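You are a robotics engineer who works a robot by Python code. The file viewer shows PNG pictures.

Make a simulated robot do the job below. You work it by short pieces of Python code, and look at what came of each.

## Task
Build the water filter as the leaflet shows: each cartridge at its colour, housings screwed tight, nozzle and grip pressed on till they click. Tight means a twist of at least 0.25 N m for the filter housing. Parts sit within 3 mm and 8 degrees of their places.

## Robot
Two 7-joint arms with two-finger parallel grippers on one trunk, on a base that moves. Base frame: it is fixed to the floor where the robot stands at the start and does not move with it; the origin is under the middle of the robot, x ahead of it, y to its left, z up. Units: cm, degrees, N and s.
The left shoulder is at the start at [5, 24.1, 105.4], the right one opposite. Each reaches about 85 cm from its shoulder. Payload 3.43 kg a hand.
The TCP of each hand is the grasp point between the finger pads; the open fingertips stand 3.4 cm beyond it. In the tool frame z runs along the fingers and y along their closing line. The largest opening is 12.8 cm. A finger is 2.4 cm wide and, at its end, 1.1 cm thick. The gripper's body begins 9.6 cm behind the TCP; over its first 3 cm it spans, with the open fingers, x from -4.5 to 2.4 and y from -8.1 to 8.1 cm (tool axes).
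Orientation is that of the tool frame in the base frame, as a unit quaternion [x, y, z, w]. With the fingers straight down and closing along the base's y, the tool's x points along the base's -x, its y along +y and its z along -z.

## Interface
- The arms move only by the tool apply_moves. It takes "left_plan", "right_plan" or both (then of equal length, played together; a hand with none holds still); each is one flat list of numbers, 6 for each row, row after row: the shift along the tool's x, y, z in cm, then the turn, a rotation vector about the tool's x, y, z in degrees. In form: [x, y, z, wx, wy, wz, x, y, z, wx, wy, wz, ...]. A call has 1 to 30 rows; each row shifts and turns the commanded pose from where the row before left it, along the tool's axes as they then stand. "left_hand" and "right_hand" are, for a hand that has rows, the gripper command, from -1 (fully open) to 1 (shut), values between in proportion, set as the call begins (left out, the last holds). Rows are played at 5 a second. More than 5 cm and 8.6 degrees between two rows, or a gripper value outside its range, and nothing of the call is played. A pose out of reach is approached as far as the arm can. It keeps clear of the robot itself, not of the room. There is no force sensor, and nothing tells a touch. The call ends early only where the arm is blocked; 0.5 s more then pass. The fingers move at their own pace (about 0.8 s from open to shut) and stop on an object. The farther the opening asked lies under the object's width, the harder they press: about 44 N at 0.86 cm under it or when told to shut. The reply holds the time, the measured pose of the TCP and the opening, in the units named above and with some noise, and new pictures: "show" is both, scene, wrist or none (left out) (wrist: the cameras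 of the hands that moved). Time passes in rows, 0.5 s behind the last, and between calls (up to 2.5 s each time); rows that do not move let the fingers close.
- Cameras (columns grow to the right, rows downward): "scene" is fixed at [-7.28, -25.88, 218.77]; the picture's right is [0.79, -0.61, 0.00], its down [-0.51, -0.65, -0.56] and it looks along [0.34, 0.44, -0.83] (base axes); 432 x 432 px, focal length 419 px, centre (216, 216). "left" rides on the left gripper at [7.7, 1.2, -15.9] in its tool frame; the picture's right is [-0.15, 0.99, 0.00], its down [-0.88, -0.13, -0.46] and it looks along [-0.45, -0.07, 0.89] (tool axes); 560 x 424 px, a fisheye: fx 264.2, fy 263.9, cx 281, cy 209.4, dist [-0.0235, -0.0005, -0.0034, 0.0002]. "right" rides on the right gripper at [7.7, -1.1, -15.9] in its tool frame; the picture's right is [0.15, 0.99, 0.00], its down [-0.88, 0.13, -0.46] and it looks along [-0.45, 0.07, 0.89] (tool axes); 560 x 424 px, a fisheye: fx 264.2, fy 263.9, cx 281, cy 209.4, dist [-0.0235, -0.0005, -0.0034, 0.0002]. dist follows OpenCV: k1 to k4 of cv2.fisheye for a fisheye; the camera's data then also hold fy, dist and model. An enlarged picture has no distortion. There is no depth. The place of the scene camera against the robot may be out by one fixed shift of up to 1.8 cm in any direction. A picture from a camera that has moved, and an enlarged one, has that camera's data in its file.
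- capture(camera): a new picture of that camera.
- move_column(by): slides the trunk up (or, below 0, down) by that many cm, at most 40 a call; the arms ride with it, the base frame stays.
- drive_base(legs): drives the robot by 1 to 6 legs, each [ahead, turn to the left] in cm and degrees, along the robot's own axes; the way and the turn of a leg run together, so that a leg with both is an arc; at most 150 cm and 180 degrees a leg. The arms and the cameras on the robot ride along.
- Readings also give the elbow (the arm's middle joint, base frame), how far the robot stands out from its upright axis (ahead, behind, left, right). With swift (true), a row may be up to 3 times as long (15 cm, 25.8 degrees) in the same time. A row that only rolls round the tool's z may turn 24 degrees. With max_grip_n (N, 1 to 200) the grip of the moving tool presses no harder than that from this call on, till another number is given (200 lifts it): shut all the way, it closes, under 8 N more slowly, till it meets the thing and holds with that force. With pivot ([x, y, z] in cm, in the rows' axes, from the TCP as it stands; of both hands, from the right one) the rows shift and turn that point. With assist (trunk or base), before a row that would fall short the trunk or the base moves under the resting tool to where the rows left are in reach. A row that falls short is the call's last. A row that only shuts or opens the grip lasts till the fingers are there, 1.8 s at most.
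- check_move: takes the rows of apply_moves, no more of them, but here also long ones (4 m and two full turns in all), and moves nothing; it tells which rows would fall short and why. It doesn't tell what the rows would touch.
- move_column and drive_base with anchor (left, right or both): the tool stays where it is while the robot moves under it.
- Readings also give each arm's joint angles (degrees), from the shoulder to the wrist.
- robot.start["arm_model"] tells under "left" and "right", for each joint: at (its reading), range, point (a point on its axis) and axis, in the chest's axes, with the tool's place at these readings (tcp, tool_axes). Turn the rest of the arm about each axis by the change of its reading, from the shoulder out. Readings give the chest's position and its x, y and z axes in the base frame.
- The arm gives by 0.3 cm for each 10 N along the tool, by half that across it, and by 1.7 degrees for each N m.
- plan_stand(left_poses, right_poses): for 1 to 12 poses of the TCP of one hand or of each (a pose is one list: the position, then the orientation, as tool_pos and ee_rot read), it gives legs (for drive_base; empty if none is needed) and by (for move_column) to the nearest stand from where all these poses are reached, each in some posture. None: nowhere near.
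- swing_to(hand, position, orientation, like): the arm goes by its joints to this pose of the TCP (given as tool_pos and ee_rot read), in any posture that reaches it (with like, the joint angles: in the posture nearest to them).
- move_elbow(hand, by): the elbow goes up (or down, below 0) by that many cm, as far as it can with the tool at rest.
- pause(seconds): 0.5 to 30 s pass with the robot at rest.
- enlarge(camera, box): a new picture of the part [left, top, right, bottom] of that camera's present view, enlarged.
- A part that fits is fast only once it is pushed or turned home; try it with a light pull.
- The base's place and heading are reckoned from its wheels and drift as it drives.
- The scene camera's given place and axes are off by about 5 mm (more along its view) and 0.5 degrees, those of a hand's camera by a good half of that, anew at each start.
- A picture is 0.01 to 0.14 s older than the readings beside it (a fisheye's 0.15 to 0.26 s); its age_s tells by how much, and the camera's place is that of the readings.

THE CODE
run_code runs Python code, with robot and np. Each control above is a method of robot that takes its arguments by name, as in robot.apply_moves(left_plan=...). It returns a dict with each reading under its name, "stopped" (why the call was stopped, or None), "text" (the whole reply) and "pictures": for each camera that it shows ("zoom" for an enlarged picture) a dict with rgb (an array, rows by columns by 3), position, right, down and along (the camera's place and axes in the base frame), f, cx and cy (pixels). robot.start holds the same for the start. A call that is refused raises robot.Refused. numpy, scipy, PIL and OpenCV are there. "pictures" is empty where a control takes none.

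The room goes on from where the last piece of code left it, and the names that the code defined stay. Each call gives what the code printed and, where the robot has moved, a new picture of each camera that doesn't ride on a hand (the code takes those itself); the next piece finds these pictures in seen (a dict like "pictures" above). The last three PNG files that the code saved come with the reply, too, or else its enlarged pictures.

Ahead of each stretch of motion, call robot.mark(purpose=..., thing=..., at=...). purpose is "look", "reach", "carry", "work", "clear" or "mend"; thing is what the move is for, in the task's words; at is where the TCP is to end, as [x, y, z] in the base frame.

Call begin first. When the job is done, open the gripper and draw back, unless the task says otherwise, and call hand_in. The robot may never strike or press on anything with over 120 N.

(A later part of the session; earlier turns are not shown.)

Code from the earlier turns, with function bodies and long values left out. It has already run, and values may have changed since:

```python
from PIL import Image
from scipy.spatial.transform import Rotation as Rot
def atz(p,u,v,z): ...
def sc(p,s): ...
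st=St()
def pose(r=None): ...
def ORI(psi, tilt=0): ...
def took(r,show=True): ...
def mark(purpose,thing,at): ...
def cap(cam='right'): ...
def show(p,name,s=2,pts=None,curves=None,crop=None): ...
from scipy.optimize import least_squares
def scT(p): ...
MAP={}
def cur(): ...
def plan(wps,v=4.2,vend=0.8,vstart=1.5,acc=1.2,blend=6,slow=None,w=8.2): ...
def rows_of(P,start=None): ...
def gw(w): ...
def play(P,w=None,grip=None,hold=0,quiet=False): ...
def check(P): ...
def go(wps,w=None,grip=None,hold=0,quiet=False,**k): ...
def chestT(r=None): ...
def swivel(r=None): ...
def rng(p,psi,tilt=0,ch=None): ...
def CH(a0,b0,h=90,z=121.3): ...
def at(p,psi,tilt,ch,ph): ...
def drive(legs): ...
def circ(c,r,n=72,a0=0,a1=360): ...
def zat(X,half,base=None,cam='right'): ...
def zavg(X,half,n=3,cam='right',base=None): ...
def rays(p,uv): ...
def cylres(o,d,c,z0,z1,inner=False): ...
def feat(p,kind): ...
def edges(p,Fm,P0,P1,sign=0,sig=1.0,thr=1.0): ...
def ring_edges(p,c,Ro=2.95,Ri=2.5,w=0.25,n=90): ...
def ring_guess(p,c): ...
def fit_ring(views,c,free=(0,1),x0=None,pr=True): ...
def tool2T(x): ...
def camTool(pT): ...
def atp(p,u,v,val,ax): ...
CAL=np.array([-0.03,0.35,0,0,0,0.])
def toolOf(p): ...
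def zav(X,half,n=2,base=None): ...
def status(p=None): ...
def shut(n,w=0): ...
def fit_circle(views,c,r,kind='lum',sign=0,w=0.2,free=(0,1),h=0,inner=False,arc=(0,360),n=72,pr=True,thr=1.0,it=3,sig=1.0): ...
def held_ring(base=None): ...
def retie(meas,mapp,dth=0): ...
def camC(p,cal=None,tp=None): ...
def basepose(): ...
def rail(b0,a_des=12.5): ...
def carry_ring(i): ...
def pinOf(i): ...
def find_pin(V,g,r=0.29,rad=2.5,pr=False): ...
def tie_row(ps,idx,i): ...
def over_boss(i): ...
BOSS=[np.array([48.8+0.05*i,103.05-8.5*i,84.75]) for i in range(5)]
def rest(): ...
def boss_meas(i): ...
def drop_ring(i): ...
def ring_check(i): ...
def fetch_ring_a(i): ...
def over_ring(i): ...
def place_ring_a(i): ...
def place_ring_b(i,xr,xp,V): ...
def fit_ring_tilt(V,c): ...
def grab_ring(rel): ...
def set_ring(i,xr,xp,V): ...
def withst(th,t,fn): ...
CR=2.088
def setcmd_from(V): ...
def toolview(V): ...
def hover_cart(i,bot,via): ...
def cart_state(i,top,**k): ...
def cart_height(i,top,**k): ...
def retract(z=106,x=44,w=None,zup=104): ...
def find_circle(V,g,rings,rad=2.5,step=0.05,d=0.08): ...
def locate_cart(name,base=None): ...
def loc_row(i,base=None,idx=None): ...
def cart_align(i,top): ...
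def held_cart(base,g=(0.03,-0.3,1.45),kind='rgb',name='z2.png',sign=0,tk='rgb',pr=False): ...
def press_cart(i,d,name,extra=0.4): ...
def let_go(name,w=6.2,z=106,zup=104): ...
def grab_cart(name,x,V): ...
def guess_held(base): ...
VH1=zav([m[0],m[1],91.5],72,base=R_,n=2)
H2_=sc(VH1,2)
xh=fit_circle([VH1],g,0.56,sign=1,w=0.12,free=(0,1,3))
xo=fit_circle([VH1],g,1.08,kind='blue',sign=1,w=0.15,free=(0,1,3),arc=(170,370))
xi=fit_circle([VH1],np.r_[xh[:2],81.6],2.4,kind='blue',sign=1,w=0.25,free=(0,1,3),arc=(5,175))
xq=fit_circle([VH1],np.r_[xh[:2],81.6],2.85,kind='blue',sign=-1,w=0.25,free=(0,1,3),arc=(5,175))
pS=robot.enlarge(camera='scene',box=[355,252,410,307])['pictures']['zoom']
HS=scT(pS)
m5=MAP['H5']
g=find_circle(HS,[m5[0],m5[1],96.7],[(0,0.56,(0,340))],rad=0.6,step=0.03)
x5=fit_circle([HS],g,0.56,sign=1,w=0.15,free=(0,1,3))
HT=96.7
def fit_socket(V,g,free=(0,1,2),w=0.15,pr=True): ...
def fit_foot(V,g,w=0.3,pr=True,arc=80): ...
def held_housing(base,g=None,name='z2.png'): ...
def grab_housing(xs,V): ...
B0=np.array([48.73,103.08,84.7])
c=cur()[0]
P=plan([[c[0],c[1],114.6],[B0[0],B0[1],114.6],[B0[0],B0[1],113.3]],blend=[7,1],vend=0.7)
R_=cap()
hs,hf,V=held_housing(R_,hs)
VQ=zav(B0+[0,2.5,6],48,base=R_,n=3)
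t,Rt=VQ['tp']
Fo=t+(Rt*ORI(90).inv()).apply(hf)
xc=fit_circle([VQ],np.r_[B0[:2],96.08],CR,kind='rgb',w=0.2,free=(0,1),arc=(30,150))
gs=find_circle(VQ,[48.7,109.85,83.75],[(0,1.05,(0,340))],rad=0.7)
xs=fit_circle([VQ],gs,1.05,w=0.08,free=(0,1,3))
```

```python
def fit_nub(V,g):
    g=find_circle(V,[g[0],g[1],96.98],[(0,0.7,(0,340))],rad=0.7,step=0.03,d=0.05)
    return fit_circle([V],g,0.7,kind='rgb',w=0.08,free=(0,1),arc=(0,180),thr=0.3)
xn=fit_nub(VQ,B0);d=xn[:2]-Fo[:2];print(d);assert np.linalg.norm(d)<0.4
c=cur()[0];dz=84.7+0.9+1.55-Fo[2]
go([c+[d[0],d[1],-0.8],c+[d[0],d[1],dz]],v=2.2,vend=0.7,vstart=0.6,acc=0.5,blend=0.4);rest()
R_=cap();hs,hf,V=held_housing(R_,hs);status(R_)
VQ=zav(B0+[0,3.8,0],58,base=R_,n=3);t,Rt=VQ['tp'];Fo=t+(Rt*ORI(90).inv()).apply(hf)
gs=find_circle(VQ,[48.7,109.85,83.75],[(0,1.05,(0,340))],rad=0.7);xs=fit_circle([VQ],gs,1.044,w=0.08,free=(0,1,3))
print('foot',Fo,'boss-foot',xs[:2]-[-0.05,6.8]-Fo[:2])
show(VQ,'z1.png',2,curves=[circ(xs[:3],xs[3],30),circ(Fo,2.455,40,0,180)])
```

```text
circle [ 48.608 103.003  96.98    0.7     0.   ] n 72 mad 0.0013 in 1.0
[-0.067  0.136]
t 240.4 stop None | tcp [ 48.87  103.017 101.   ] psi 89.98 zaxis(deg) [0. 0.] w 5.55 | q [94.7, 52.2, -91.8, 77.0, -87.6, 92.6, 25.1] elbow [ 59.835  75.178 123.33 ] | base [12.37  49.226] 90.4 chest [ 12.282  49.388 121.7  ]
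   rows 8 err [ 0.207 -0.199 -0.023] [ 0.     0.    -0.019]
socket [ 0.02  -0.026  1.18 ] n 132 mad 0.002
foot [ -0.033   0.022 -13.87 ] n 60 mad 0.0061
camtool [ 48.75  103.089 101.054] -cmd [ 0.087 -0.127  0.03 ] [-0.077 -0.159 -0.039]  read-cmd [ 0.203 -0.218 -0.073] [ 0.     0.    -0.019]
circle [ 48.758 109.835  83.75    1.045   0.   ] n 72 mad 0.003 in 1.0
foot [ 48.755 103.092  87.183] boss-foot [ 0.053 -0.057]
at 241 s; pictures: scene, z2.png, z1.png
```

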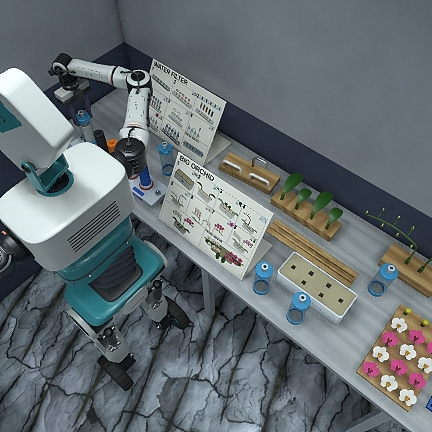

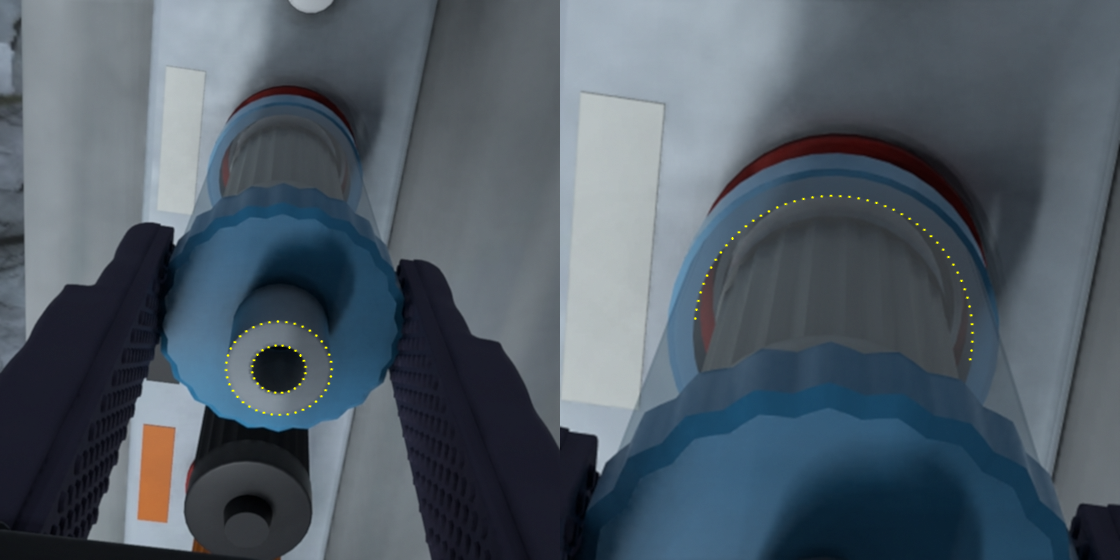

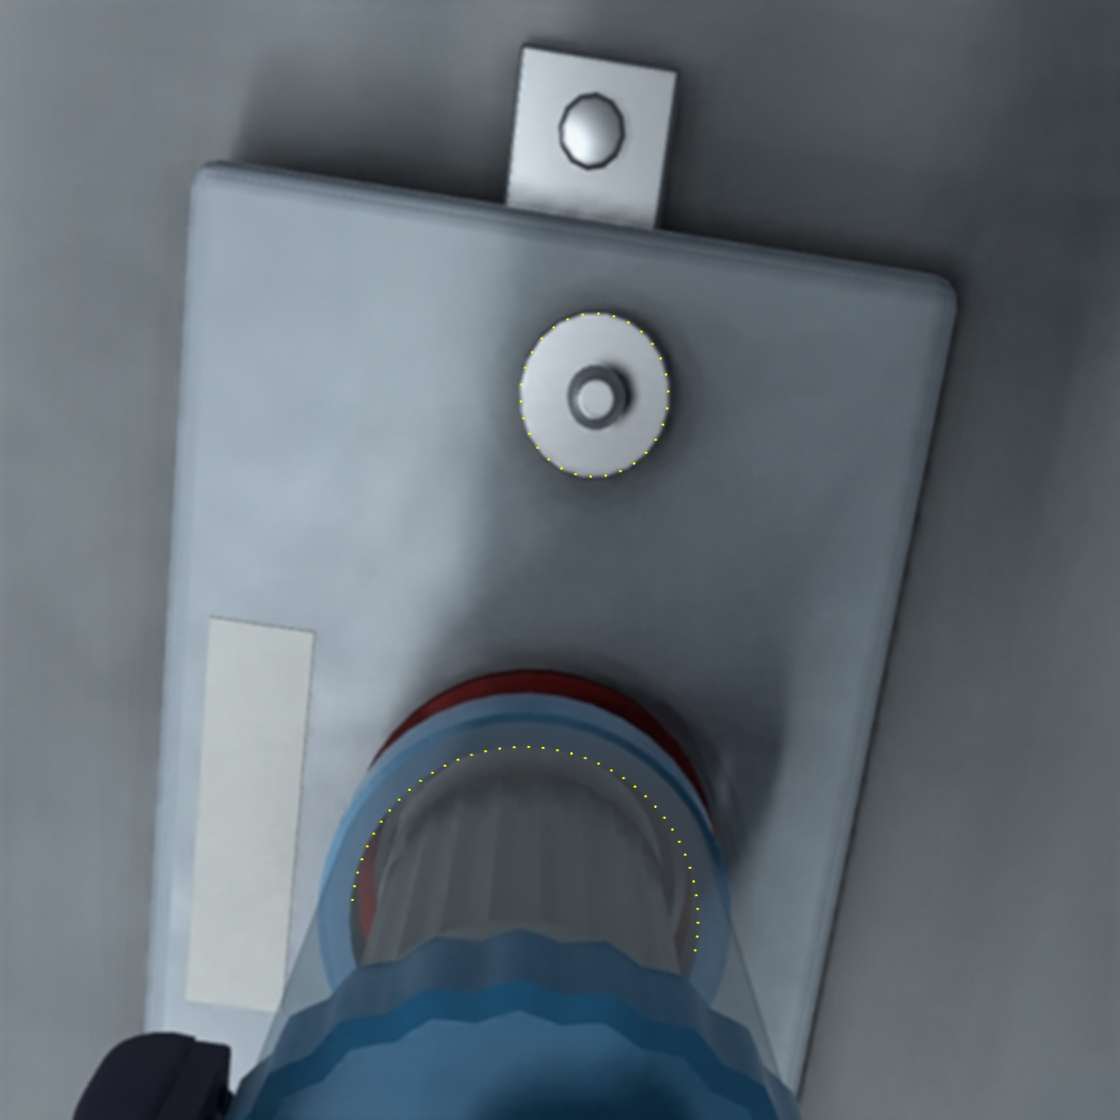

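```python
c=cur()[0];d=np.array([0.05,-0.055,0]);mark('work','filter housing',c+d+[0,0,-1.9])
go([c+d+[0,0,-0.3],c+d+[0,0,-1.5]],v=0.4,vend=0.3,vstart=0.3,blend=0.15);rest()
def hstate():
    R_=cap();status(R_);hs2,hf2,V=held_housing(R_,hs)
    VQ=zav(B0+[0,3.8,0],58,base=R_,n=3);t,Rt=VQ['tp'];Fo=t+(Rt*ORI(90).inv()).apply(hf2)
    xs=fit_circle([VQ],[48.75,109.83,83.75],1.045,w=0.2,free=(0,1,2));print('foot bottom',Fo[2]-1.55,'by stud',Fo[2]-1.55-xs[2]+83.75,'boss-foot',xs[:2]-[-0.05,6.8]-Fo[:2])
hstate()
```

```text
t 241.9 stop None | tcp [ 48.698 102.931  99.7  ] psi 89.98 zaxis(deg) [-0.089 -0.072] w 5.55 | q [93.1, 52.4, -92.1, 77.2, -88.2, 90.9, 25.0] elbow [ 59.718  74.866 122.78 ] | base [12.37  49.226] 90.4 chest [ 12.326  49.45  121.6  ]
   rows 4 err [-0.015 -0.23   0.177] [-0.072  0.089 -0.019]
camtool [ 48.671 103.128  99.673] -cmd [-0.042 -0.032  0.15 ] [-0.083 -0.081 -0.079]  read-cmd [-0.015 -0.23   0.177] [-0.072  0.089 -0.019]
socket [ 0.013 -0.031  1.171] n 132 mad 0.0021
foot [  0.001   0.034 -13.879] n 60 mad 0.0061
circle [ 48.648 109.953  83.762   1.045   0.   ] n 72 mad 0.0035 in 1.0
foot bottom 84.24404604358914 by stud 84.23177922551562 boss-foot [0.006 0.01 ]
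at 242 s; pictures: scene, z2.png
```

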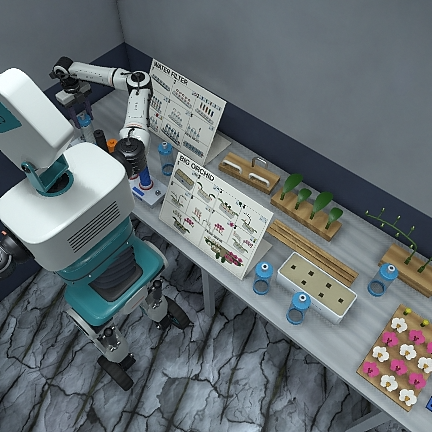

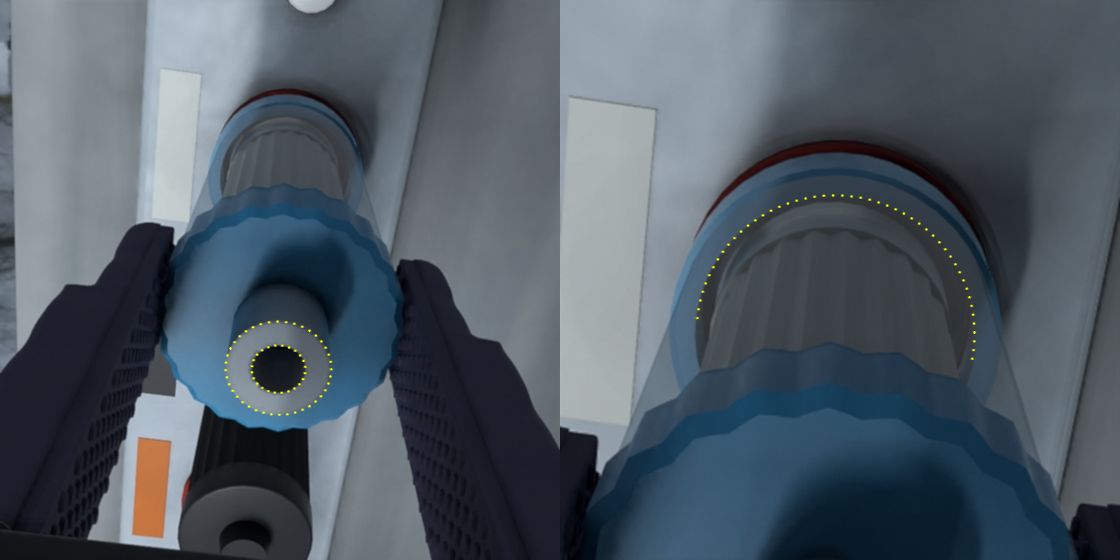

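```python
def roll(deg,rate=22,w=None,grip=None,dz=0,quiet=False,end=10):
    p,R_=cur();P=[];A=abs(deg)
    ss=np.linspace(0,A,500);vv=np.minimum(rate,np.minimum(np.sqrt(8**2+2*7*ss),np.sqrt(end**2+2*6*(A-ss))))
    tt=np.r_[0,np.cumsum(np.diff(ss)/vv[1:])];n=max(1,int(np.ceil(tt[-1])));sk=np.interp(np.arange(1,n+1)*tt[-1]/n,tt,ss)*np.sign(deg)
    if dz:
        p=p+R_.apply([0,0,dz]);a0=np.sign(deg)*min(6,A);sk=np.r_[a0,sk[np.abs(sk)>abs(a0)+2]]
        if abs(sk[-1]-deg)>1e-6: sk=np.r_[sk,deg]
    for s_ in sk: P.append((p,R_*Rot.from_euler('z',s_,degrees=True),st.psi-s_))
    rows=np.array(rows_of(P)).reshape(-1,6);rows[np.abs(rows)<2e-3]=0;kw={}
    if w is not None: kw['right_hand']=gw(w)
    if grip is not None: kw['max_grip_n']=grip
    r=robot.apply_moves(right_plan=[float(x) for x in rows.ravel()],**kw);took(r,show=not quiet)
    if r['stopped']: print(r['text']);raise RuntimeError('stopped')
    st.cmd=(P[-1][0],P[-1][1]);st.psi=P[-1][2]
    print('   rows',len(P),'err',pose()[0]-st.cmd[0],np.degrees((pose()[1]*st.cmd[1].inv()).as_rotvec()));return r
def twist_state(name='z1.png'):
    R_=cap();status(R_);hs2,hf2,V=held_housing(R_,hs,name=name);t,Rt=V['tp']
    print('foot bottom',t[2]+hs2[2]-16.6,'(reading',pose()[0][2]+hs2[2]-16.6,')');return R_,V
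roll(140,w=0,grip=16,dz=0.15);rest();R_,V=twist_state();show(camC(R_),'z2.png',2)
```

```text
t 244.6 stop None | tcp [ 48.743 102.901  99.56 ] psi -49.96 zaxis(deg) [-0.039  0.157] w 5.58 | q [93.1, 52.6, -92.9, 77.5, -88.0, 89.9, 165.0] elbow [ 59.612  74.755 123.03 ] | base [12.37  49.226] 90.4 chest [ 12.301  49.241 122.11 ]
   rows 9 err [ 0.03  -0.26   0.187] [0.157 0.039 0.043]
camtool [ 48.709 103.076  99.457] -cmd [-0.003 -0.085  0.084] [ 0.     0.073 -0.056]  read-cmd [ 0.03  -0.26   0.187] [0.157 0.039 0.043]
socket [ 0.015 -0.004  1.217] n 132 mad 0.0043
foot [  0.005   0.038 -13.833] n 60 mad 0.0047
foot bottom 84.07491324276214 (reading 84.17747515149196 )
at 245 s; pictures: scene, z1.png, z2.png
```

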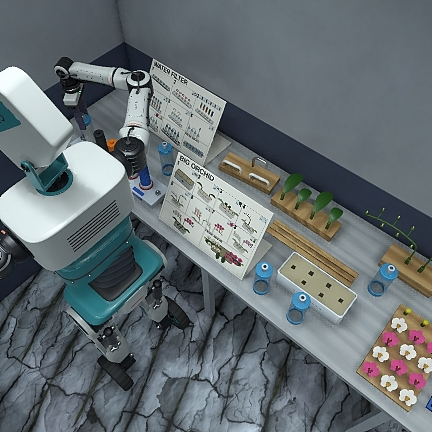

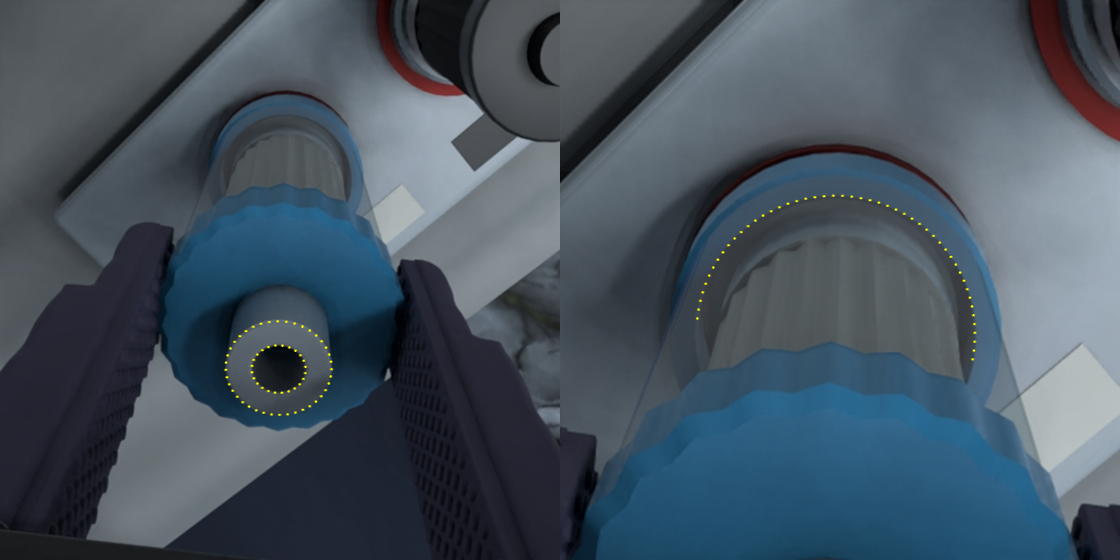

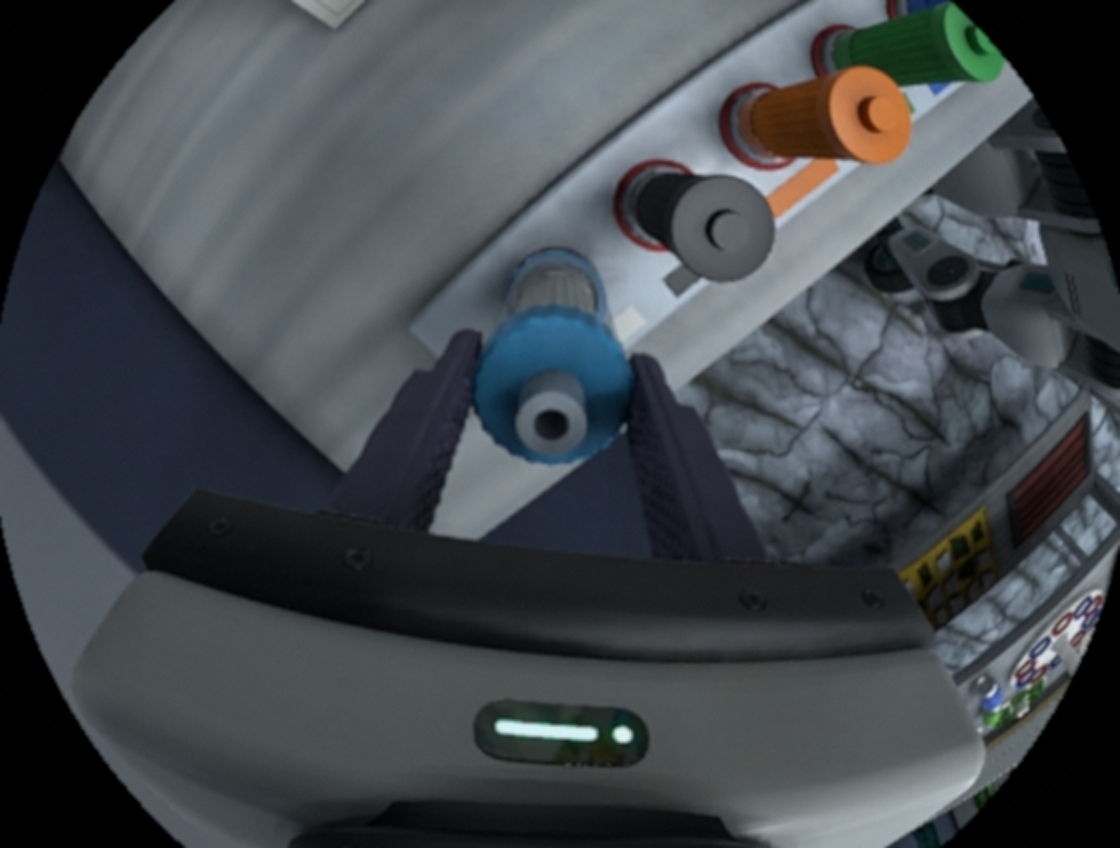

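```python
p,R_=cur();print(robot.check_move(right_plan=[0,0,0,0,0,-165,0,0,0,0,0,-165])['text'])
shut(None,w=7.1);roll(-328,w=7.1,end=14);shut(16)
R_,V=twist_state('z2.png')
roll(328,dz=0.15);rest();R_,V=twist_state()
```

```text
every row is in reach
t 245.8 stop None | tcp [ 48.845 102.9    99.39 ] psi -49.96 zaxis(deg) [-0.039  0.157] w 7.1 | q [92.9, 52.7, -92.9, 77.5, -88.1, 89.8, 165.0] elbow [ 59.71   75.072 122.8  ] | base [12.37  49.226] 90.4 chest [ 12.301  49.241 122.11 ]
   rows 1 err [ 0.132 -0.261  0.017] [0.157 0.039 0.043]
t 249.4 stop None | tcp [ 48.806 102.959  99.38 ] psi -81.99 zaxis(deg) [ 0. -0.] w 7.1 | q [91.1, 52.5, -90.4, 77.2, -89.3, 90.7, -163.1] elbow [ 59.584  74.864 122.6  ] | base [12.37  49.226] 90.4 chest [ 12.177  49.328 122.26 ]
   rows 16 err [ 0.093 -0.202  0.007] [-0.     0.     0.007]
t 251.6 stop None | tcp [ 48.682 103.098  99.32 ] psi -82.09 zaxis(deg) [ 0. -0.] w 5.64 | q [91.1, 52.5, -90.4, 77.3, -89.4, 90.7, -162.9] elbow [ 59.584  74.864 122.6  ] | base [12.37  49.226] 90.4 chest [ 12.179  49.338 122.25 ]
   rows 1 err [-0.03  -0.063 -0.053] [ 0.     0.    -0.086]
camtool [ 48.832 102.925  99.343] -cmd [ 0.119 -0.236 -0.03 ] [-0.144  0.041 -0.114]  read-cmd [-0.03  -0.063 -0.053] [ 0.     0.    -0.086]
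socket [0.01  0.097 1.497] n 132 mad 0.0051
foot [ -0.005   0.053 -13.553] n 60 mad 0.0034
foot bottom 84.23964996188195 (reading 84.21686077940069 )
t 255.6 stop None | tcp [ 48.782 102.893  99.06 ] psi -50.21 zaxis(deg) [-0.059 -0.098] w 5.64 | q [92.0, 52.5, -92.0, 77.3, -88.6, 89.9, 165.3] elbow [ 59.825  75.129 122.76 ] | base [12.37  49.226] 90.4 chest [ 12.266  49.217 122.   ]
   rows 18 err [ 0.069 -0.268 -0.163] [-0.098  0.059 -0.211]
camtool [ 48.819 103.248  99.153] -cmd [ 0.106  0.088 -0.071] [-0.093  0.011 -0.339]  read-cmd [ 0.069 -0.268 -0.163] [-0.098  0.059 -0.319]
socket [0.016 0.059 1.435] n 132 mad 0.0043
foot [  0.004   0.061 -13.615] n 60 mad 0.0037
foot bottom 83.98810911796454 (reading 83.89545285983104 )
at 256 s; pictures: scene, z2.png, z1.png
```

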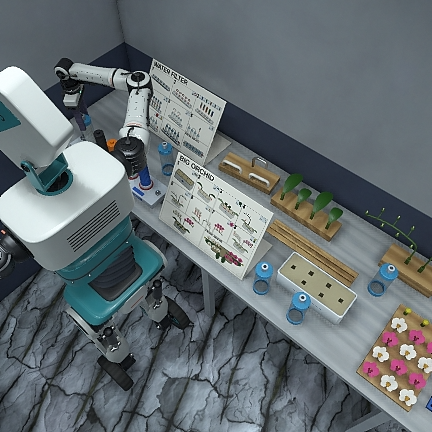

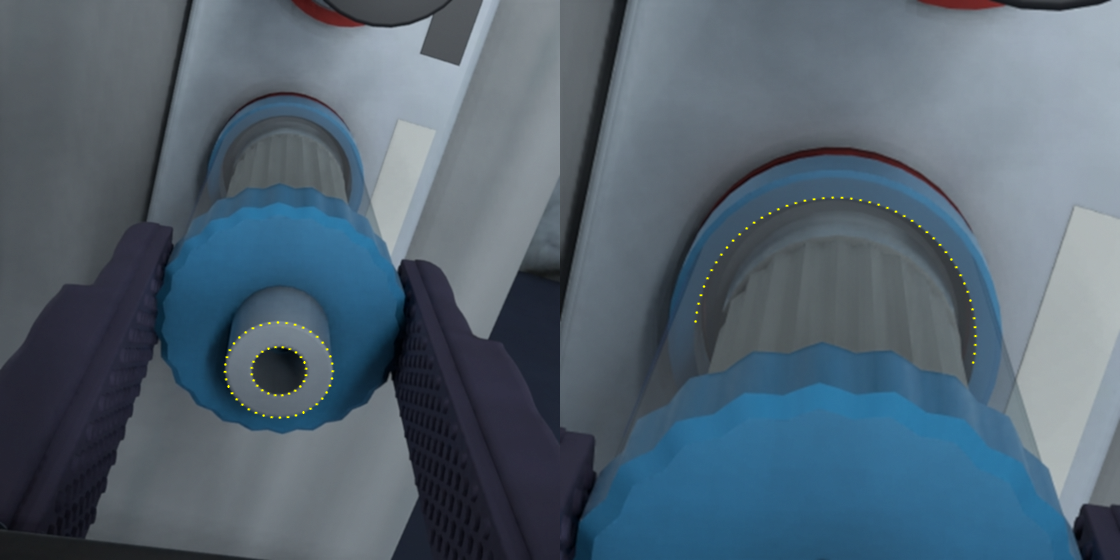

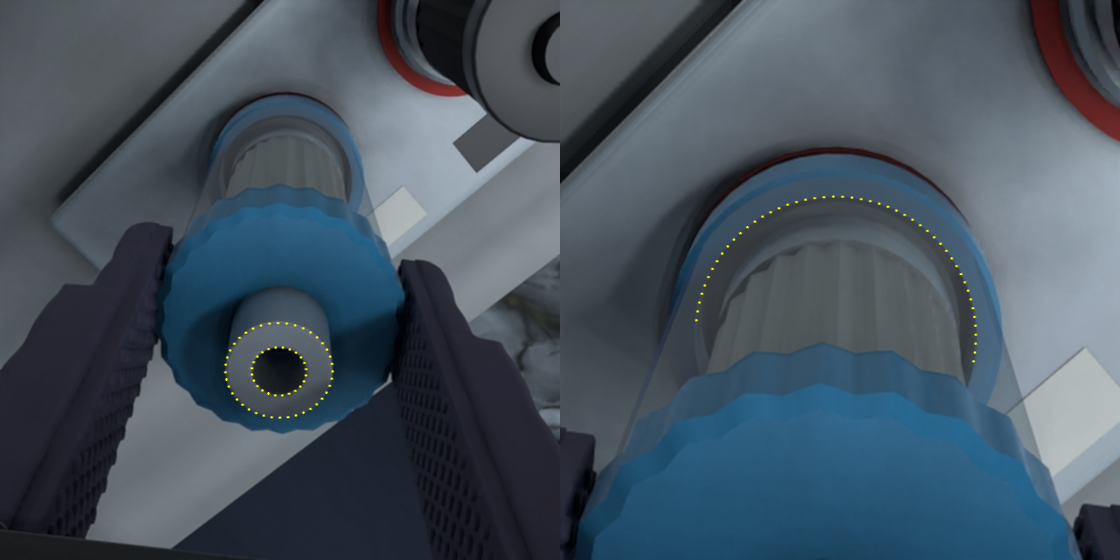

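```python
def lag():
    t,Rt=toolOf(cap());c=cur();m=pose()
    return (np.degrees((Rt*c[1].inv()).as_rotvec())[2]+0.12+np.degrees((m[1]*c[1].inv()).as_rotvec())[2])/2
shut(None,w=7.1);roll(-328,w=7.1,end=14);shut(16)
roll(170,dz=0.12);print('lag',lag());R_,V=twist_state()
```

```text
t 256.8 stop None | tcp [ 48.769 102.926  99.24 ] psi -50.32 zaxis(deg) [-0.098  0.059] w 7.13 | q [92.1, 52.5, -91.9, 77.2, -88.6, 90.1, 165.3] elbow [ 59.769  74.722 122.64 ] | base [12.37  49.226] 90.4 chest [ 12.275  49.215 122.01 ]
   rows 1 err [ 0.056 -0.235  0.017] [ 0.059  0.098 -0.319]
t 260.4 stop None | tcp [ 48.676 102.925  99.18 ] psi -81.83 zaxis(deg) [0.089 0.24 ] w 7.13 | q [90.7, 52.7, -90.1, 77.7, -89.8, 90.4, -162.9] elbow [ 59.721  74.834 122.48 ] | base [12.37  49.226] 90.4 chest [ 12.166  49.28  122.2  ]
   rows 16 err [-0.036 -0.236 -0.043] [ 0.24  -0.09   0.167]
t 262.2 stop None | tcp [ 48.657 102.929  99.17 ] psi -81.83 zaxis(deg) [-0.073  0.246] w 5.65 | q [90.7, 52.7, -90.1, 77.8, -89.8, 90.4, -162.8] elbow [ 59.721  74.834 122.48 ] | base [12.37  49.226] 90.4 chest [ 12.169  49.289 122.2  ]
   rows 1 err [-0.056 -0.231 -0.053] [0.246 0.072 0.167]
t 264.6 stop None | tcp [ 48.715 102.917  99.09 ] psi 107.71 zaxis(deg) [ 0.008 -0.162] w 5.65 | q [91.5, 52.5, -91.4, 77.3, -89.0, 90.2, 7.2] elbow [ 59.761  75.071 122.76 ] | base [12.37  49.226] 90.4 chest [ 12.184  49.266 122.13 ]
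   rows 10 err [ 0.003 -0.244 -0.013] [-0.162 -0.008 -0.294]
lag -0.2525619558265092
camtool [ 48.69  102.937  99.072] -cmd [-0.023 -0.224 -0.032] [-0.246 -0.022 -0.331]  read-cmd [ 0.003 -0.244 -0.013] [-0.162 -0.008 -0.294]
socket [0.007 0.011 1.268] n 132 mad 0.0021
foot [  0.017   0.095 -13.782] n 60 mad 0.0048
foot bottom 83.73973652616573 (reading 83.75822034022167 )
at 265 s; pictures: scene, z1.png
```

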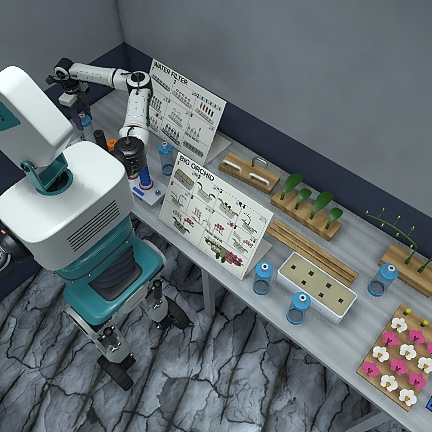

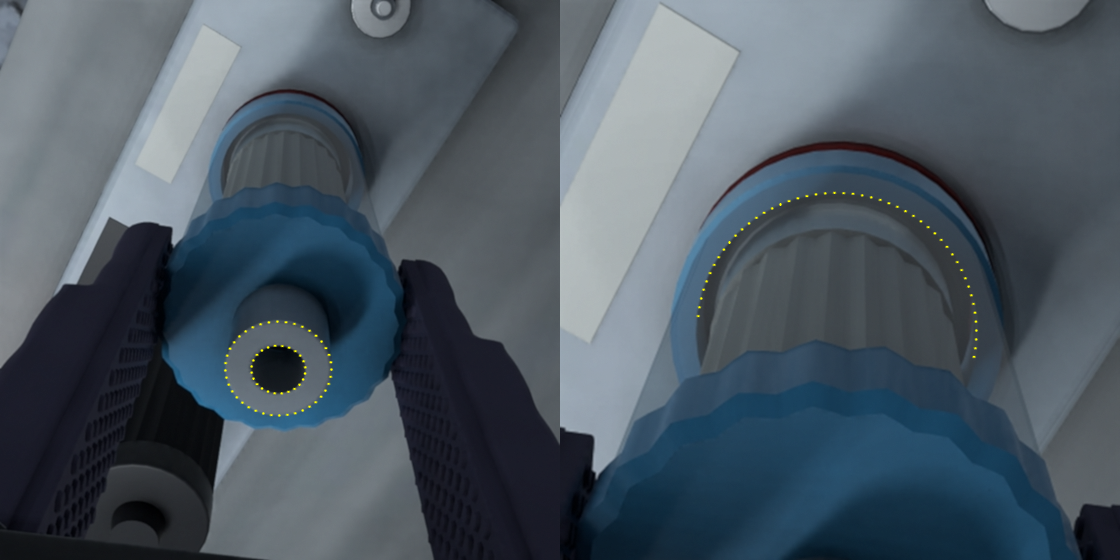

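```python
def knurl(R_=None):
    """phase of the cap's 24 teeth against the fingers, degrees modulo 15"""
    R_=R_ or cap();c=camC(R_);t,Rt=c['tp'];V=zav(t+Rt.apply([0,0,1]),64,base=R_,n=1);Q=toolview(V);xs=fit_socket(Q,hs,pr=False)
    cc=xs-[0,0,1.95];n=200;e=edges(Q,feat(Q,'blue'),circ(cc,2.5,n,215,325),circ(cc,3.1,n,215,325),-1,thr=1.5)
    d=rays(Q,e[:,:2]);X=Q['position']+d*((cc[2]-Q['position'][2])/d[:,2])[:,None]-cc;r=np.hypot(X[:,0],X[:,1]);th=np.arctan2(X[:,1],X[:,0])
    A=np.c_[np.cos(24*th),np.sin(24*th),np.ones_like(th),np.cos(th),np.sin(th)];w=np.linalg.lstsq(A,r,rcond=None)[0]
    return round(float(np.degrees(np.arctan2(w[1],w[0]))/24%15),2),round(float(np.hypot(w[0],w[1])),3)
print(knurl());tot=638
for k in range(5):
    roll(30,rate=12,quiet=True,end=8);tot+=30;l=lag();print(tot,'lag',round(l,2),'q7',st.r['right_joint angles'][6],'w',st.r['right_gripper_width'],knurl())
    if l>0.6: break
R_,V=twist_state()
```

```text
(10.15, 0.033)
   rows 3 err [-0.017 -0.24  -0.033] [-0.221  0.13  -0.442]
668 lag -0.32 q7 37.2 w 5.65 (10.14, 0.033)
   rows 3 err [-0.027 -0.238 -0.053] [-0.144  0.074 -0.291]
698 lag -0.34 q7 67.4 w 5.65 (10.14, 0.034)
   rows 3 err [ 0.105 -0.245 -0.173] [-0.006  0.114 -0.13 ]
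728 lag -0.16 q7 97.2 w 5.65 (10.08, 0.034)
   rows 3 err [ 0.097 -0.233 -0.193] [ 0.16   0.2   -0.037]
758 lag -0.02 q7 127.2 w 5.65 (10.07, 0.034)
   rows 3 err [ 0.109 -0.226 -0.213] [ 0.104  0.204 -0.055]
788 lag -0.09 q7 157.2 w 5.65 (10.09, 0.034)
camtool [ 48.799 102.938  99.065] -cmd [ 0.086 -0.223 -0.039] [ 0.09   0.157 -0.239]  read-cmd [ 0.109 -0.226 -0.213] [ 0.104  0.204 -0.055]
socket [0.018 0.01  1.271] n 132 mad 0.0037
foot [  0.012   0.087 -13.779] n 60 mad 0.005
foot bottom 83.73555103871485 (reading 83.56093570913649 )
at 269 s; pictures: scene, z1.png
```

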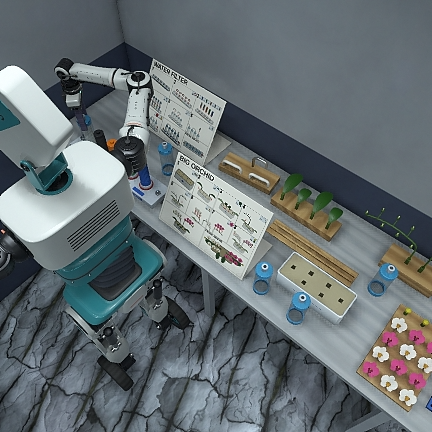

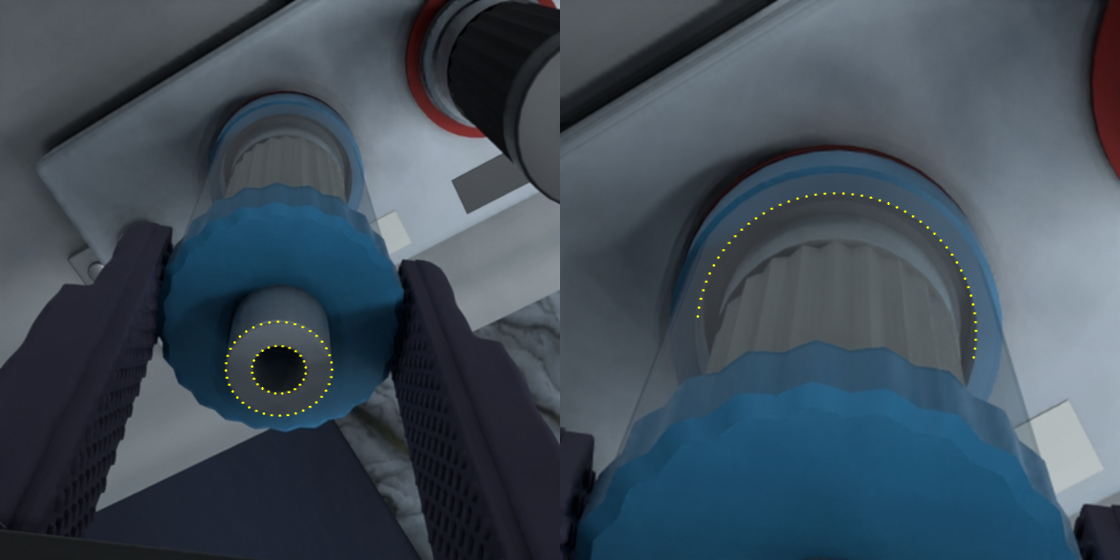

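```python
shut(None,w=7.1);roll(-260,w=7.1,end=14);shut(16);k0=knurl();print(k0,'lag0',lag())
for k in range(7):
    roll(37,rate=14,quiet=True,end=8,dz=0.1 if k==0 else 0);tot+=37;l=lag();kn=knurl();print(tot,'lag',round(l,2),'q7',st.r['right_joint angles'][6],'w',st.r['right_gripper_width'],kn)
    if l>0.6 or abs((kn[0]-k0[0]+7.5)%15-7.5)>1: break
R_,V=twist_state()
```

```text
t 269.9 stop None | tcp [ 48.803 103.041  99.15 ] psi -42.17 zaxis(deg) [-0.204  0.104] w 7.06 | q [91.8, 52.6, -91.9, 77.4, -88.8, 89.5, 157.2] elbow [ 59.585  74.771 122.84 ] | base [12.37  49.226] 90.4 chest [ 12.365  49.442 122.37 ]
   rows 1 err [ 0.091 -0.12   0.047] [ 0.104  0.204 -0.165]
t 273.0 stop None | tcp [ 48.78  102.934  98.94 ] psi -141.73 zaxis(deg) [0.112 0.026] w 7.06 | q [91.5, 52.4, -91.2, 77.3, -89.1, 90.4, -103.1] elbow [ 59.759  75.061 122.37 ] | base [12.37  49.226] 90.4 chest [ 12.273  49.298 121.99 ]
   rows 13 err [ 0.068 -0.227 -0.163] [ 0.026 -0.112  0.274]
t 274.5 stop None | tcp [ 48.788 102.922  98.93 ] psi -142.24 zaxis(deg) [ 0.137 -0.086] w 5.65 | q [91.5, 52.5, -91.1, 77.4, -89.1, 90.3, -102.7] elbow [ 59.914  75.069 122.43 ] | base [12.37  49.226] 90.4 chest [ 12.29   49.284 121.99 ]
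   rows 1 err [ 0.075 -0.239 -0.173] [-0.086 -0.137 -0.238]
(5.21, 0.036) lag0 -0.22390007352486924
   rows 5 err [ 0.091 -0.263 -0.093] [ 0.011  0.114 -0.293]
825 lag -0.24 q7 -65.8 w 5.65 (5.1, 0.035)
   rows 4 err [ 0.139 -0.324  0.027] [-0.105  0.047 -0.274]
862 lag -0.32 q7 -28.6 w 5.65 (5.11, 0.035)
   rows 4 err [ 0.113 -0.349  0.007] [-0.084  0.077 -0.218]
899 lag -0.14 q7 8.3 w 5.65 (5.19, 0.035)
   rows 4 err [ 0.082 -0.353 -0.023] [ 0.     0.    -0.225]
936 lag -0.23 q7 45.4 w 5.65 (5.1, 0.035)
   rows 4 err [-0.035 -0.277  0.017] [ 0.    0.   -0.22]
973 lag -0.25 q7 82.5 w 5.65 (5.05, 0.035)
   rows 4 err [-0.048 -0.243 -0.003] [ 0.129  0.097 -0.241]
1010 lag -0.19 q7 119.4 w 5.65 (5.07, 0.034)
   rows 4 err [ 0.04  -0.262 -0.133] [ 0.    0.   -0.11]
1047 lag -0.15 q7 156.4 w 5.65 (5.12, 0.035)
camtool [ 48.739 102.97   99.02 ] -cmd [ 0.027 -0.191  0.017] [ 0.041 -0.026 -0.302]  read-cmd [ 0.04  -0.262 -0.133] [ 0.    0.   -0.11]
socket [0.011 0.05  1.184] n 132 mad 0.0035
foot [  0.028   0.089 -13.866] n 60 mad 0.0043
foot bottom 83.60410144304362 (reading 83.45400796208477 )
at 282 s; pictures: scene, z1.png
```

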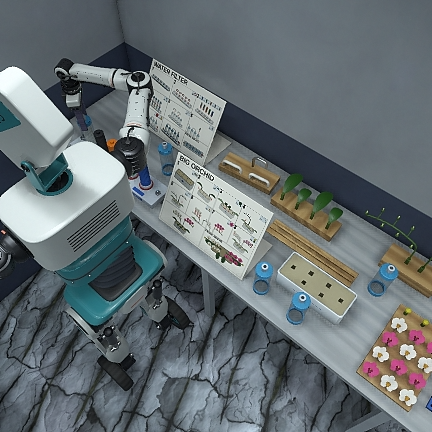

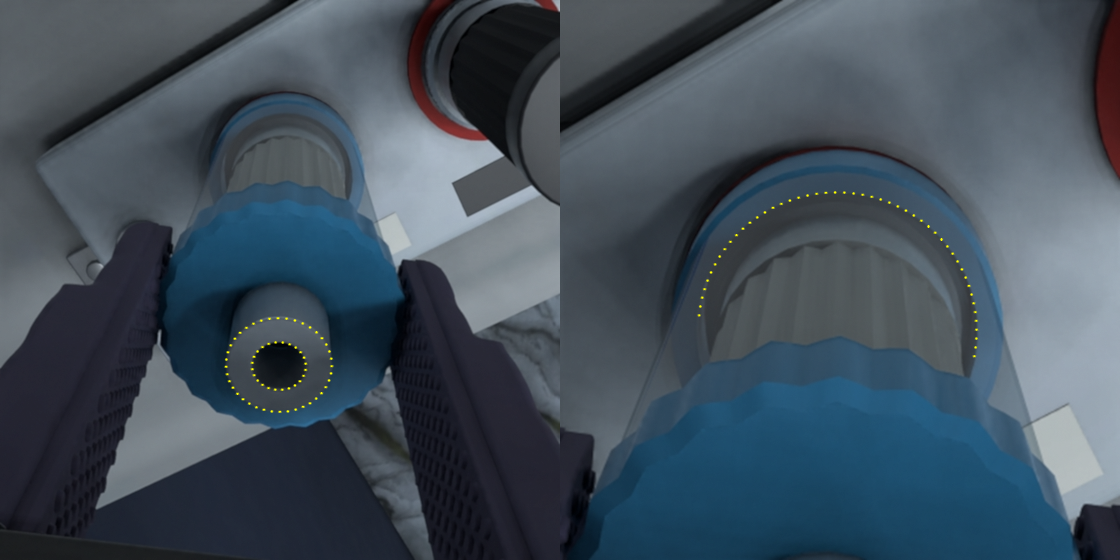

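```python
shut(None,w=7.1);roll(-240,w=7.1,end=14);shut(16);k0=knurl();print(k0,'lag0',lag())
for k in range(7):
    roll(34,rate=14,quiet=True,end=8);tot+=34;l=lag();kn=knurl();print(tot,'lag',round(l,2),'q7',st.r['right_joint angles'][6],'w',st.r['right_gripper_width'],kn)
    if l>0.6 or abs((kn[0]-k0[0]+7.5)%15-7.5)>1: break
R_,V=twist_state()
```

```text
t 283.2 stop None | tcp [ 48.834 103.137  99.09 ] psi -41.22 zaxis(deg) [ 0. -0.] w 7.06 | q [92.2, 52.5, -92.3, 77.3, -88.6, 89.6, 156.3] elbow [ 59.752  74.787 122.27 ] | base [12.37  49.226] 90.4 chest [ 12.295  49.354 122.03 ]
   rows 1 err [ 0.121 -0.024  0.087] [ 0.     0.    -0.221]
t 286.1 stop None | tcp [ 48.804 103.092  99.07 ] psi -160.82 zaxis(deg) [-0.007  0.114] w 7.06 | q [90.0, 52.6, -89.4, 77.5, -90.2, 90.5, -84.0] elbow [ 59.843  74.737 122.46 ] | base [12.37  49.226] 90.4 chest [ 12.212  49.352 122.34 ]
   rows 12 err [ 0.091 -0.069  0.067] [0.114 0.007 0.177]
t 287.7 stop None | tcp [ 48.697 102.88   99.04 ] psi -161.18 zaxis(deg) [-0.007  0.114] w 5.59 | q [90.0, 52.7, -89.4, 77.6, -90.2, 90.5, -83.7] elbow [ 59.843  74.737 122.46 ] | base [12.37  49.226] 90.4 chest [ 12.21   49.342 122.34 ]
   rows 1 err [-0.015 -0.281  0.037] [ 0.114  0.007 -0.185]
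(4.99, 0.035) lag0 -0.19868451604572063
   rows 3 err [-0.014 -0.322  0.007] [-0.138 -0.085 -0.13 ]
1081 lag -0.12 q7 -49.6 w 5.59 (4.86, 0.035)
   rows 3 err [ 0.068 -0.176  0.037] [-0.041  0.157  1.216]
1115 lag 1.21 q7 -17.0 w 5.67 (7.88, 0.037)
camtool [ 48.615 103.042  99.102] -cmd [-0.098 -0.118  0.099] [0.209 0.191 1.084]  read-cmd [ 0.068 -0.176  0.037] [-0.041  0.157  1.216]
socket [ 0.013 -0.048  1.108] n 132 mad 0.0027
foot [ -0.     -0.101 -13.942] n 60 mad 0.0048
foot bottom 83.60944999074604 (reading 83.54752374886516 )
at 290 s; pictures: scene, z1.png
```

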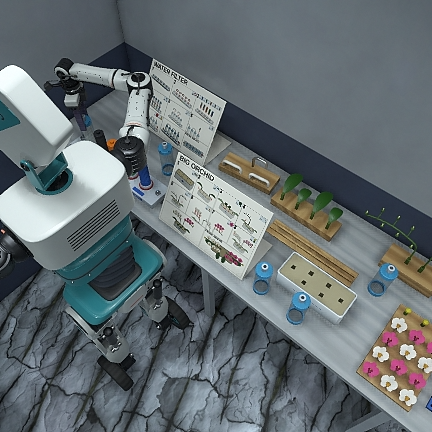

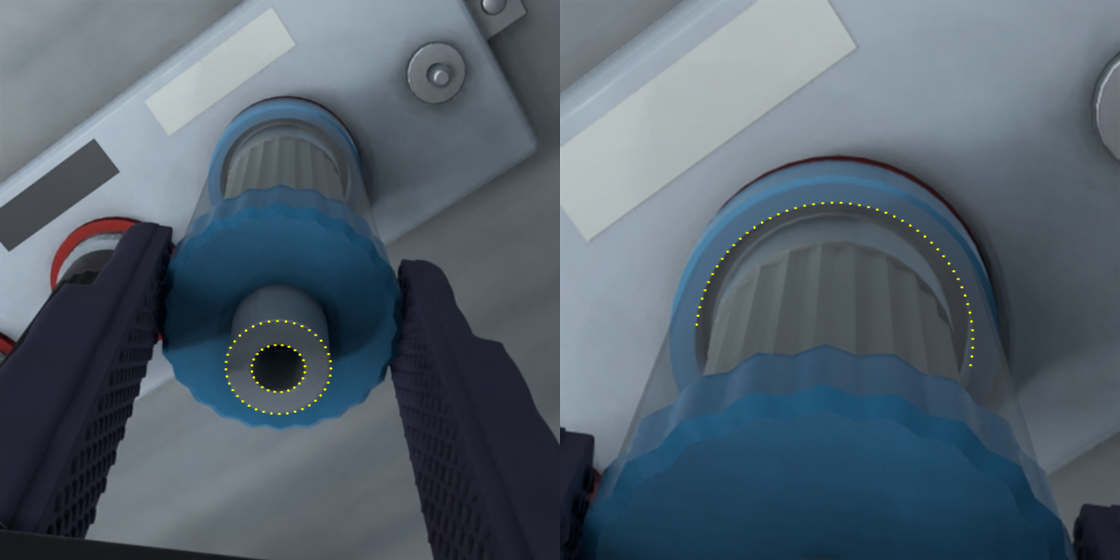

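```python
c=cur()[0];m=MAP['H2']
mark('clear','filter housing',[c[0],c[1],106]);shut(None,w=7.4)
W1=[[c[0],c[1],107],[m[0],m[1],105.5,90,0],[m[0],m[1],101.8]]
check(plan(W1,blend=[3,3]))
check(plan(W1+[[m[0],m[1],95.5],[m[0],m[1],114.6],[48.85,94.5,114.6],[48.85,94.5,99]],blend=[3,3,0.1,0.1,6,1]))
check(plan(W1+[[m[0],m[1],95.5],[m[0],m[1],99],[60,92,114.6],[48.85,94.5,114.6],[48.85,94.5,99]],blend=[3,3,0.1,0.1,3,6,1]))
for p in ([m[0],m[1],95.5],[m[0],m[1],105.5],[m[0],m[1],114.6]): rng(p,90)
```

```text
t 290.1 stop None | tcp [ 48.821 102.884  99.01 ] psi 131.13 zaxis(deg) [-0.198  0.116] w 7.33 | q [90.2, 52.8, -89.9, 77.6, -89.8, 90.1, -16.1] elbow [ 59.765  74.702 122.37 ] | base [12.37  49.226] 90.4 chest [ 12.218  49.33  122.39 ]
   rows 1 err [ 0.108 -0.277  0.007] [0.116 0.197 0.13 ]
13 rows: every row is in reach
29 rows: every row is in reach
28 rows: every row is in reach
[np.float64(61.84706037403881), np.float64(69.24471656696707), 95.5] 90 0 [(-180, -60), (60, 177)] best -138.0 [ 23. 131. -62. 129. -74.  44.   2.] elbow [ 61.  48. 140.] 15
[np.float64(61.84706037403881), np.float64(69.24471656696707), 105.5] 90 0 [(-138, -69), (69, 174)] best -108.0 [ 55. 131. -59. 128. -71.  79.   2.] elbow [ 61.  40. 134.] 16
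[np.float64(61.84706037403881), np.float64(69.24471656696707), 114.6] 90 0 [(-123, -78), (78, 168)] best 99.0 [ 111.   -5.   71.  121.   61.   96. -121.] elbow [ 35.  83. 134.] 18
at 290 s; pictures: scene
```

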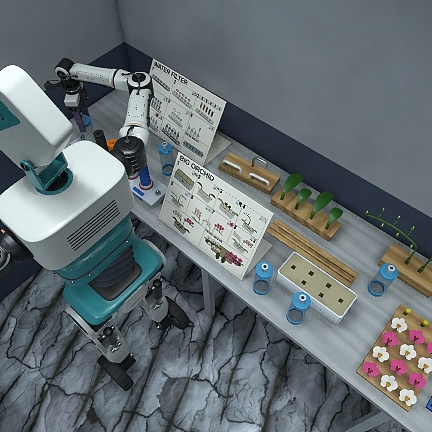

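```python
mark('reach','filter housing',[m[0],m[1],95.6])
play(plan(W1,blend=[3,3],vend=0.8),w=7.6);rest()
def locate_housing(m,base=None,rad=2.0):
    base=base or cap();V=zav([m[0],m[1],HT],50,base=base,n=2)
    g=find_circle(V,[m[0],m[1],96.65],[(0,0.56,(0,340)),(0,1.1,(0,340))],rad=rad,step=0.04,d=0.05);xs=fit_socket(V,g)
    show(V,'z3.png',1,curves=[circ(xs,0.56,24),circ(xs,1.1,40)]);return xs,V
xs,V=locate_housing(m);assert abs(xs[2]-96.65)<0.4 and np.linalg.norm(xs[:2]-cur()[0][:2])<1
hs,hf,V=grab_housing(xs,V)
```

```text
t 293.2 stop None | tcp [ 61.933  69.097 101.9  ] psi 90.14 zaxis(deg) [-0.055  0.25 ] w 7.65 | q [90.1, 123.5, -82.2, 129.7, -84.9, 95.8, 6.4] elbow [ 63.445  39.358 122.12 ] | base [12.37  49.226] 90.4 chest [ 12.211  49.199 121.86 ]
   rows 13 err [ 0.086 -0.148  0.1  ] [0.25  0.055 0.142]
socket [61.849 69.245 96.529] n 132 mad 0.0018
rel [-0.023  0.235 -5.303]
t 296.0 stop None | tcp [61.884 69.2   95.27 ] psi 89.82 zaxis(deg) [-0.233  0.106] w 5.56 | q [86.1, 123.0, -93.2, 129.6, -92.3, 83.5, 7.0] elbow [ 63.584  39.195 122.31 ] | base [12.37  49.226] 90.4 chest [ 12.269  49.186 121.41 ]
   rows 1 err [ 0.059 -0.281 -0.127] [ 0.106  0.233 -0.18 ]
socket [-0.004  0.002  1.283] n 132 mad 0.0022
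foot [  0.067  -0.01  -13.767] n 60 mad 0.0041
at 296 s; pictures: scene, z3.png, z2.png
```

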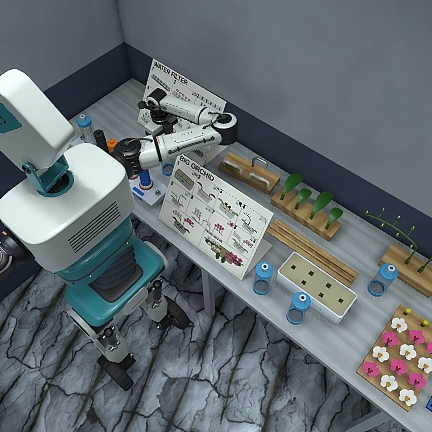

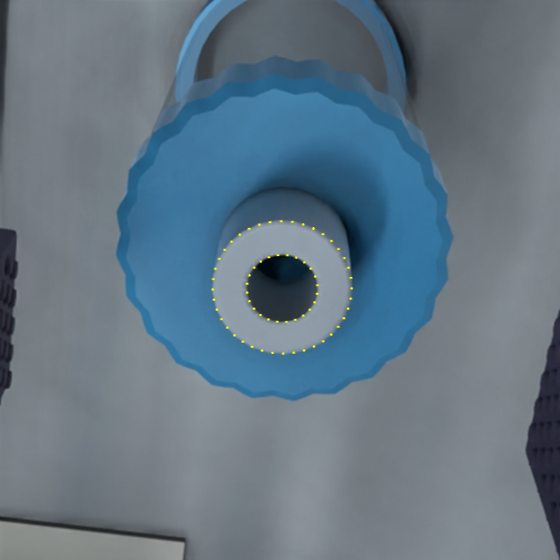

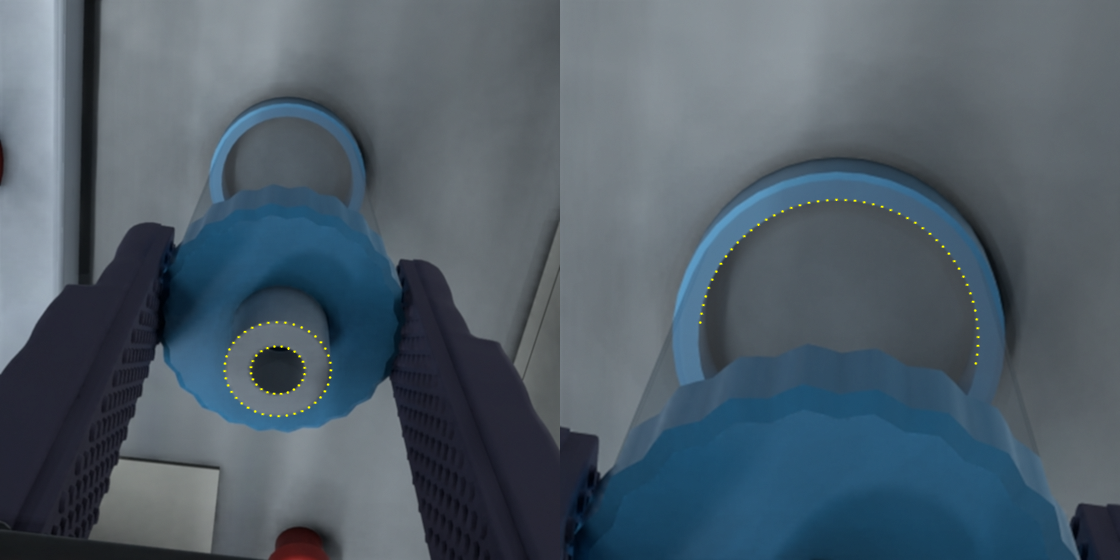

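```python
def housing_align(i):
    global hs,hf
    R_=cap();hs,hf,V=held_housing(R_,hs,name=None)
    VQ=zav(BOSS[i]+[0,0.5,7],40,base=R_,n=4);t,Rt=VQ['tp'];Fo=t+(Rt*ORI(90).inv()).apply(hf)
    xn=fit_nub(VQ,Fo)
    xb=fit_circle([VQ],np.r_[xn[:2],84.69],2.218,kind='lum',sign=-1,w=0.12,free=(0,1),arc=(35,145),thr=0.2)
    xr=fit_circle([VQ],np.r_[xn[:2],83.6],2.92,kind='red',sign=-1,w=0.25,free=(0,1),arc=(20,160),h=0.48)
    xc=fit_circle([VQ],np.r_[xn[:2],84.69],2.07,kind='rgb',w=0.1,free=(0,1),arc=(35,145),thr=0.2)
    print('foot',Fo,'nub',xn[:2]-Fo[:2],'boss',xb[:2]-Fo[:2],'cart foot',xc[:2]-Fo[:2],'ring',xr[:2]-Fo[:2])
    show(VQ,'z1.png',2,curves=[circ(xn[:3],0.7,30),circ(xb[:3],2.218,30,20,160),circ(Fo,2.455,40,0,180)])
    return Fo,xn[:2]-Fo[:2],xb[:2]-Fo[:2]
B1=BOSS[1]+[-0.03,0.12,0];c=cur()[0]
mark('carry','filter housing',[B1[0],B1[1],100])
P=plan([[c[0],c[1],100],[59,92,114.6],[B1[0],B1[1],114.6],[B1[0],B1[1],113.3]],blend=[3,6,1],vend=0.7);check(P);play(P);rest()
Fo,dn,db=housing_align(1)
```

```text
12 rows: every row is in reach
t 298.9 stop None | tcp [ 49.002  94.287 113.34 ] psi 89.82 zaxis(deg) [-0.233  0.106] w 5.56 | q [109.0, 62.6, -87.0, 93.7, -79.4, 108.9, 33.6] elbow [ 63.283  69.576 126.56 ] | base [12.37  49.226] 90.4 chest [ 12.269  49.186 121.44 ]
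   rows 12 err [ 0.182 -0.383  0.04 ] [ 0.106  0.233 -0.18 ]
socket [-0.    -0.016  1.242] n 132 mad 0.0018
foot [  0.066  -0.012 -13.808] n 60 mad 0.0058
circle [48.709 94.477 96.98   0.7    0.   ] n 72 mad 0.0011 in 1.0
circle [48.728 94.522 84.69   2.218  0.   ] n 31 mad 0.0021 in 1.0
circle [48.754 94.536 83.6    2.92   0.48 ] n 72 mad 0.0022 in 1.0
circle [48.726 94.487 84.69   2.07   0.   ] n 72 mad 0.0046 in 0.86
foot [48.884 94.492 99.539] nub [-0.175 -0.015] boss [-0.156  0.029] cart foot [-0.158 -0.005] ring [-0.13   0.044]
at 299 s; pictures: scene, z1.png
```

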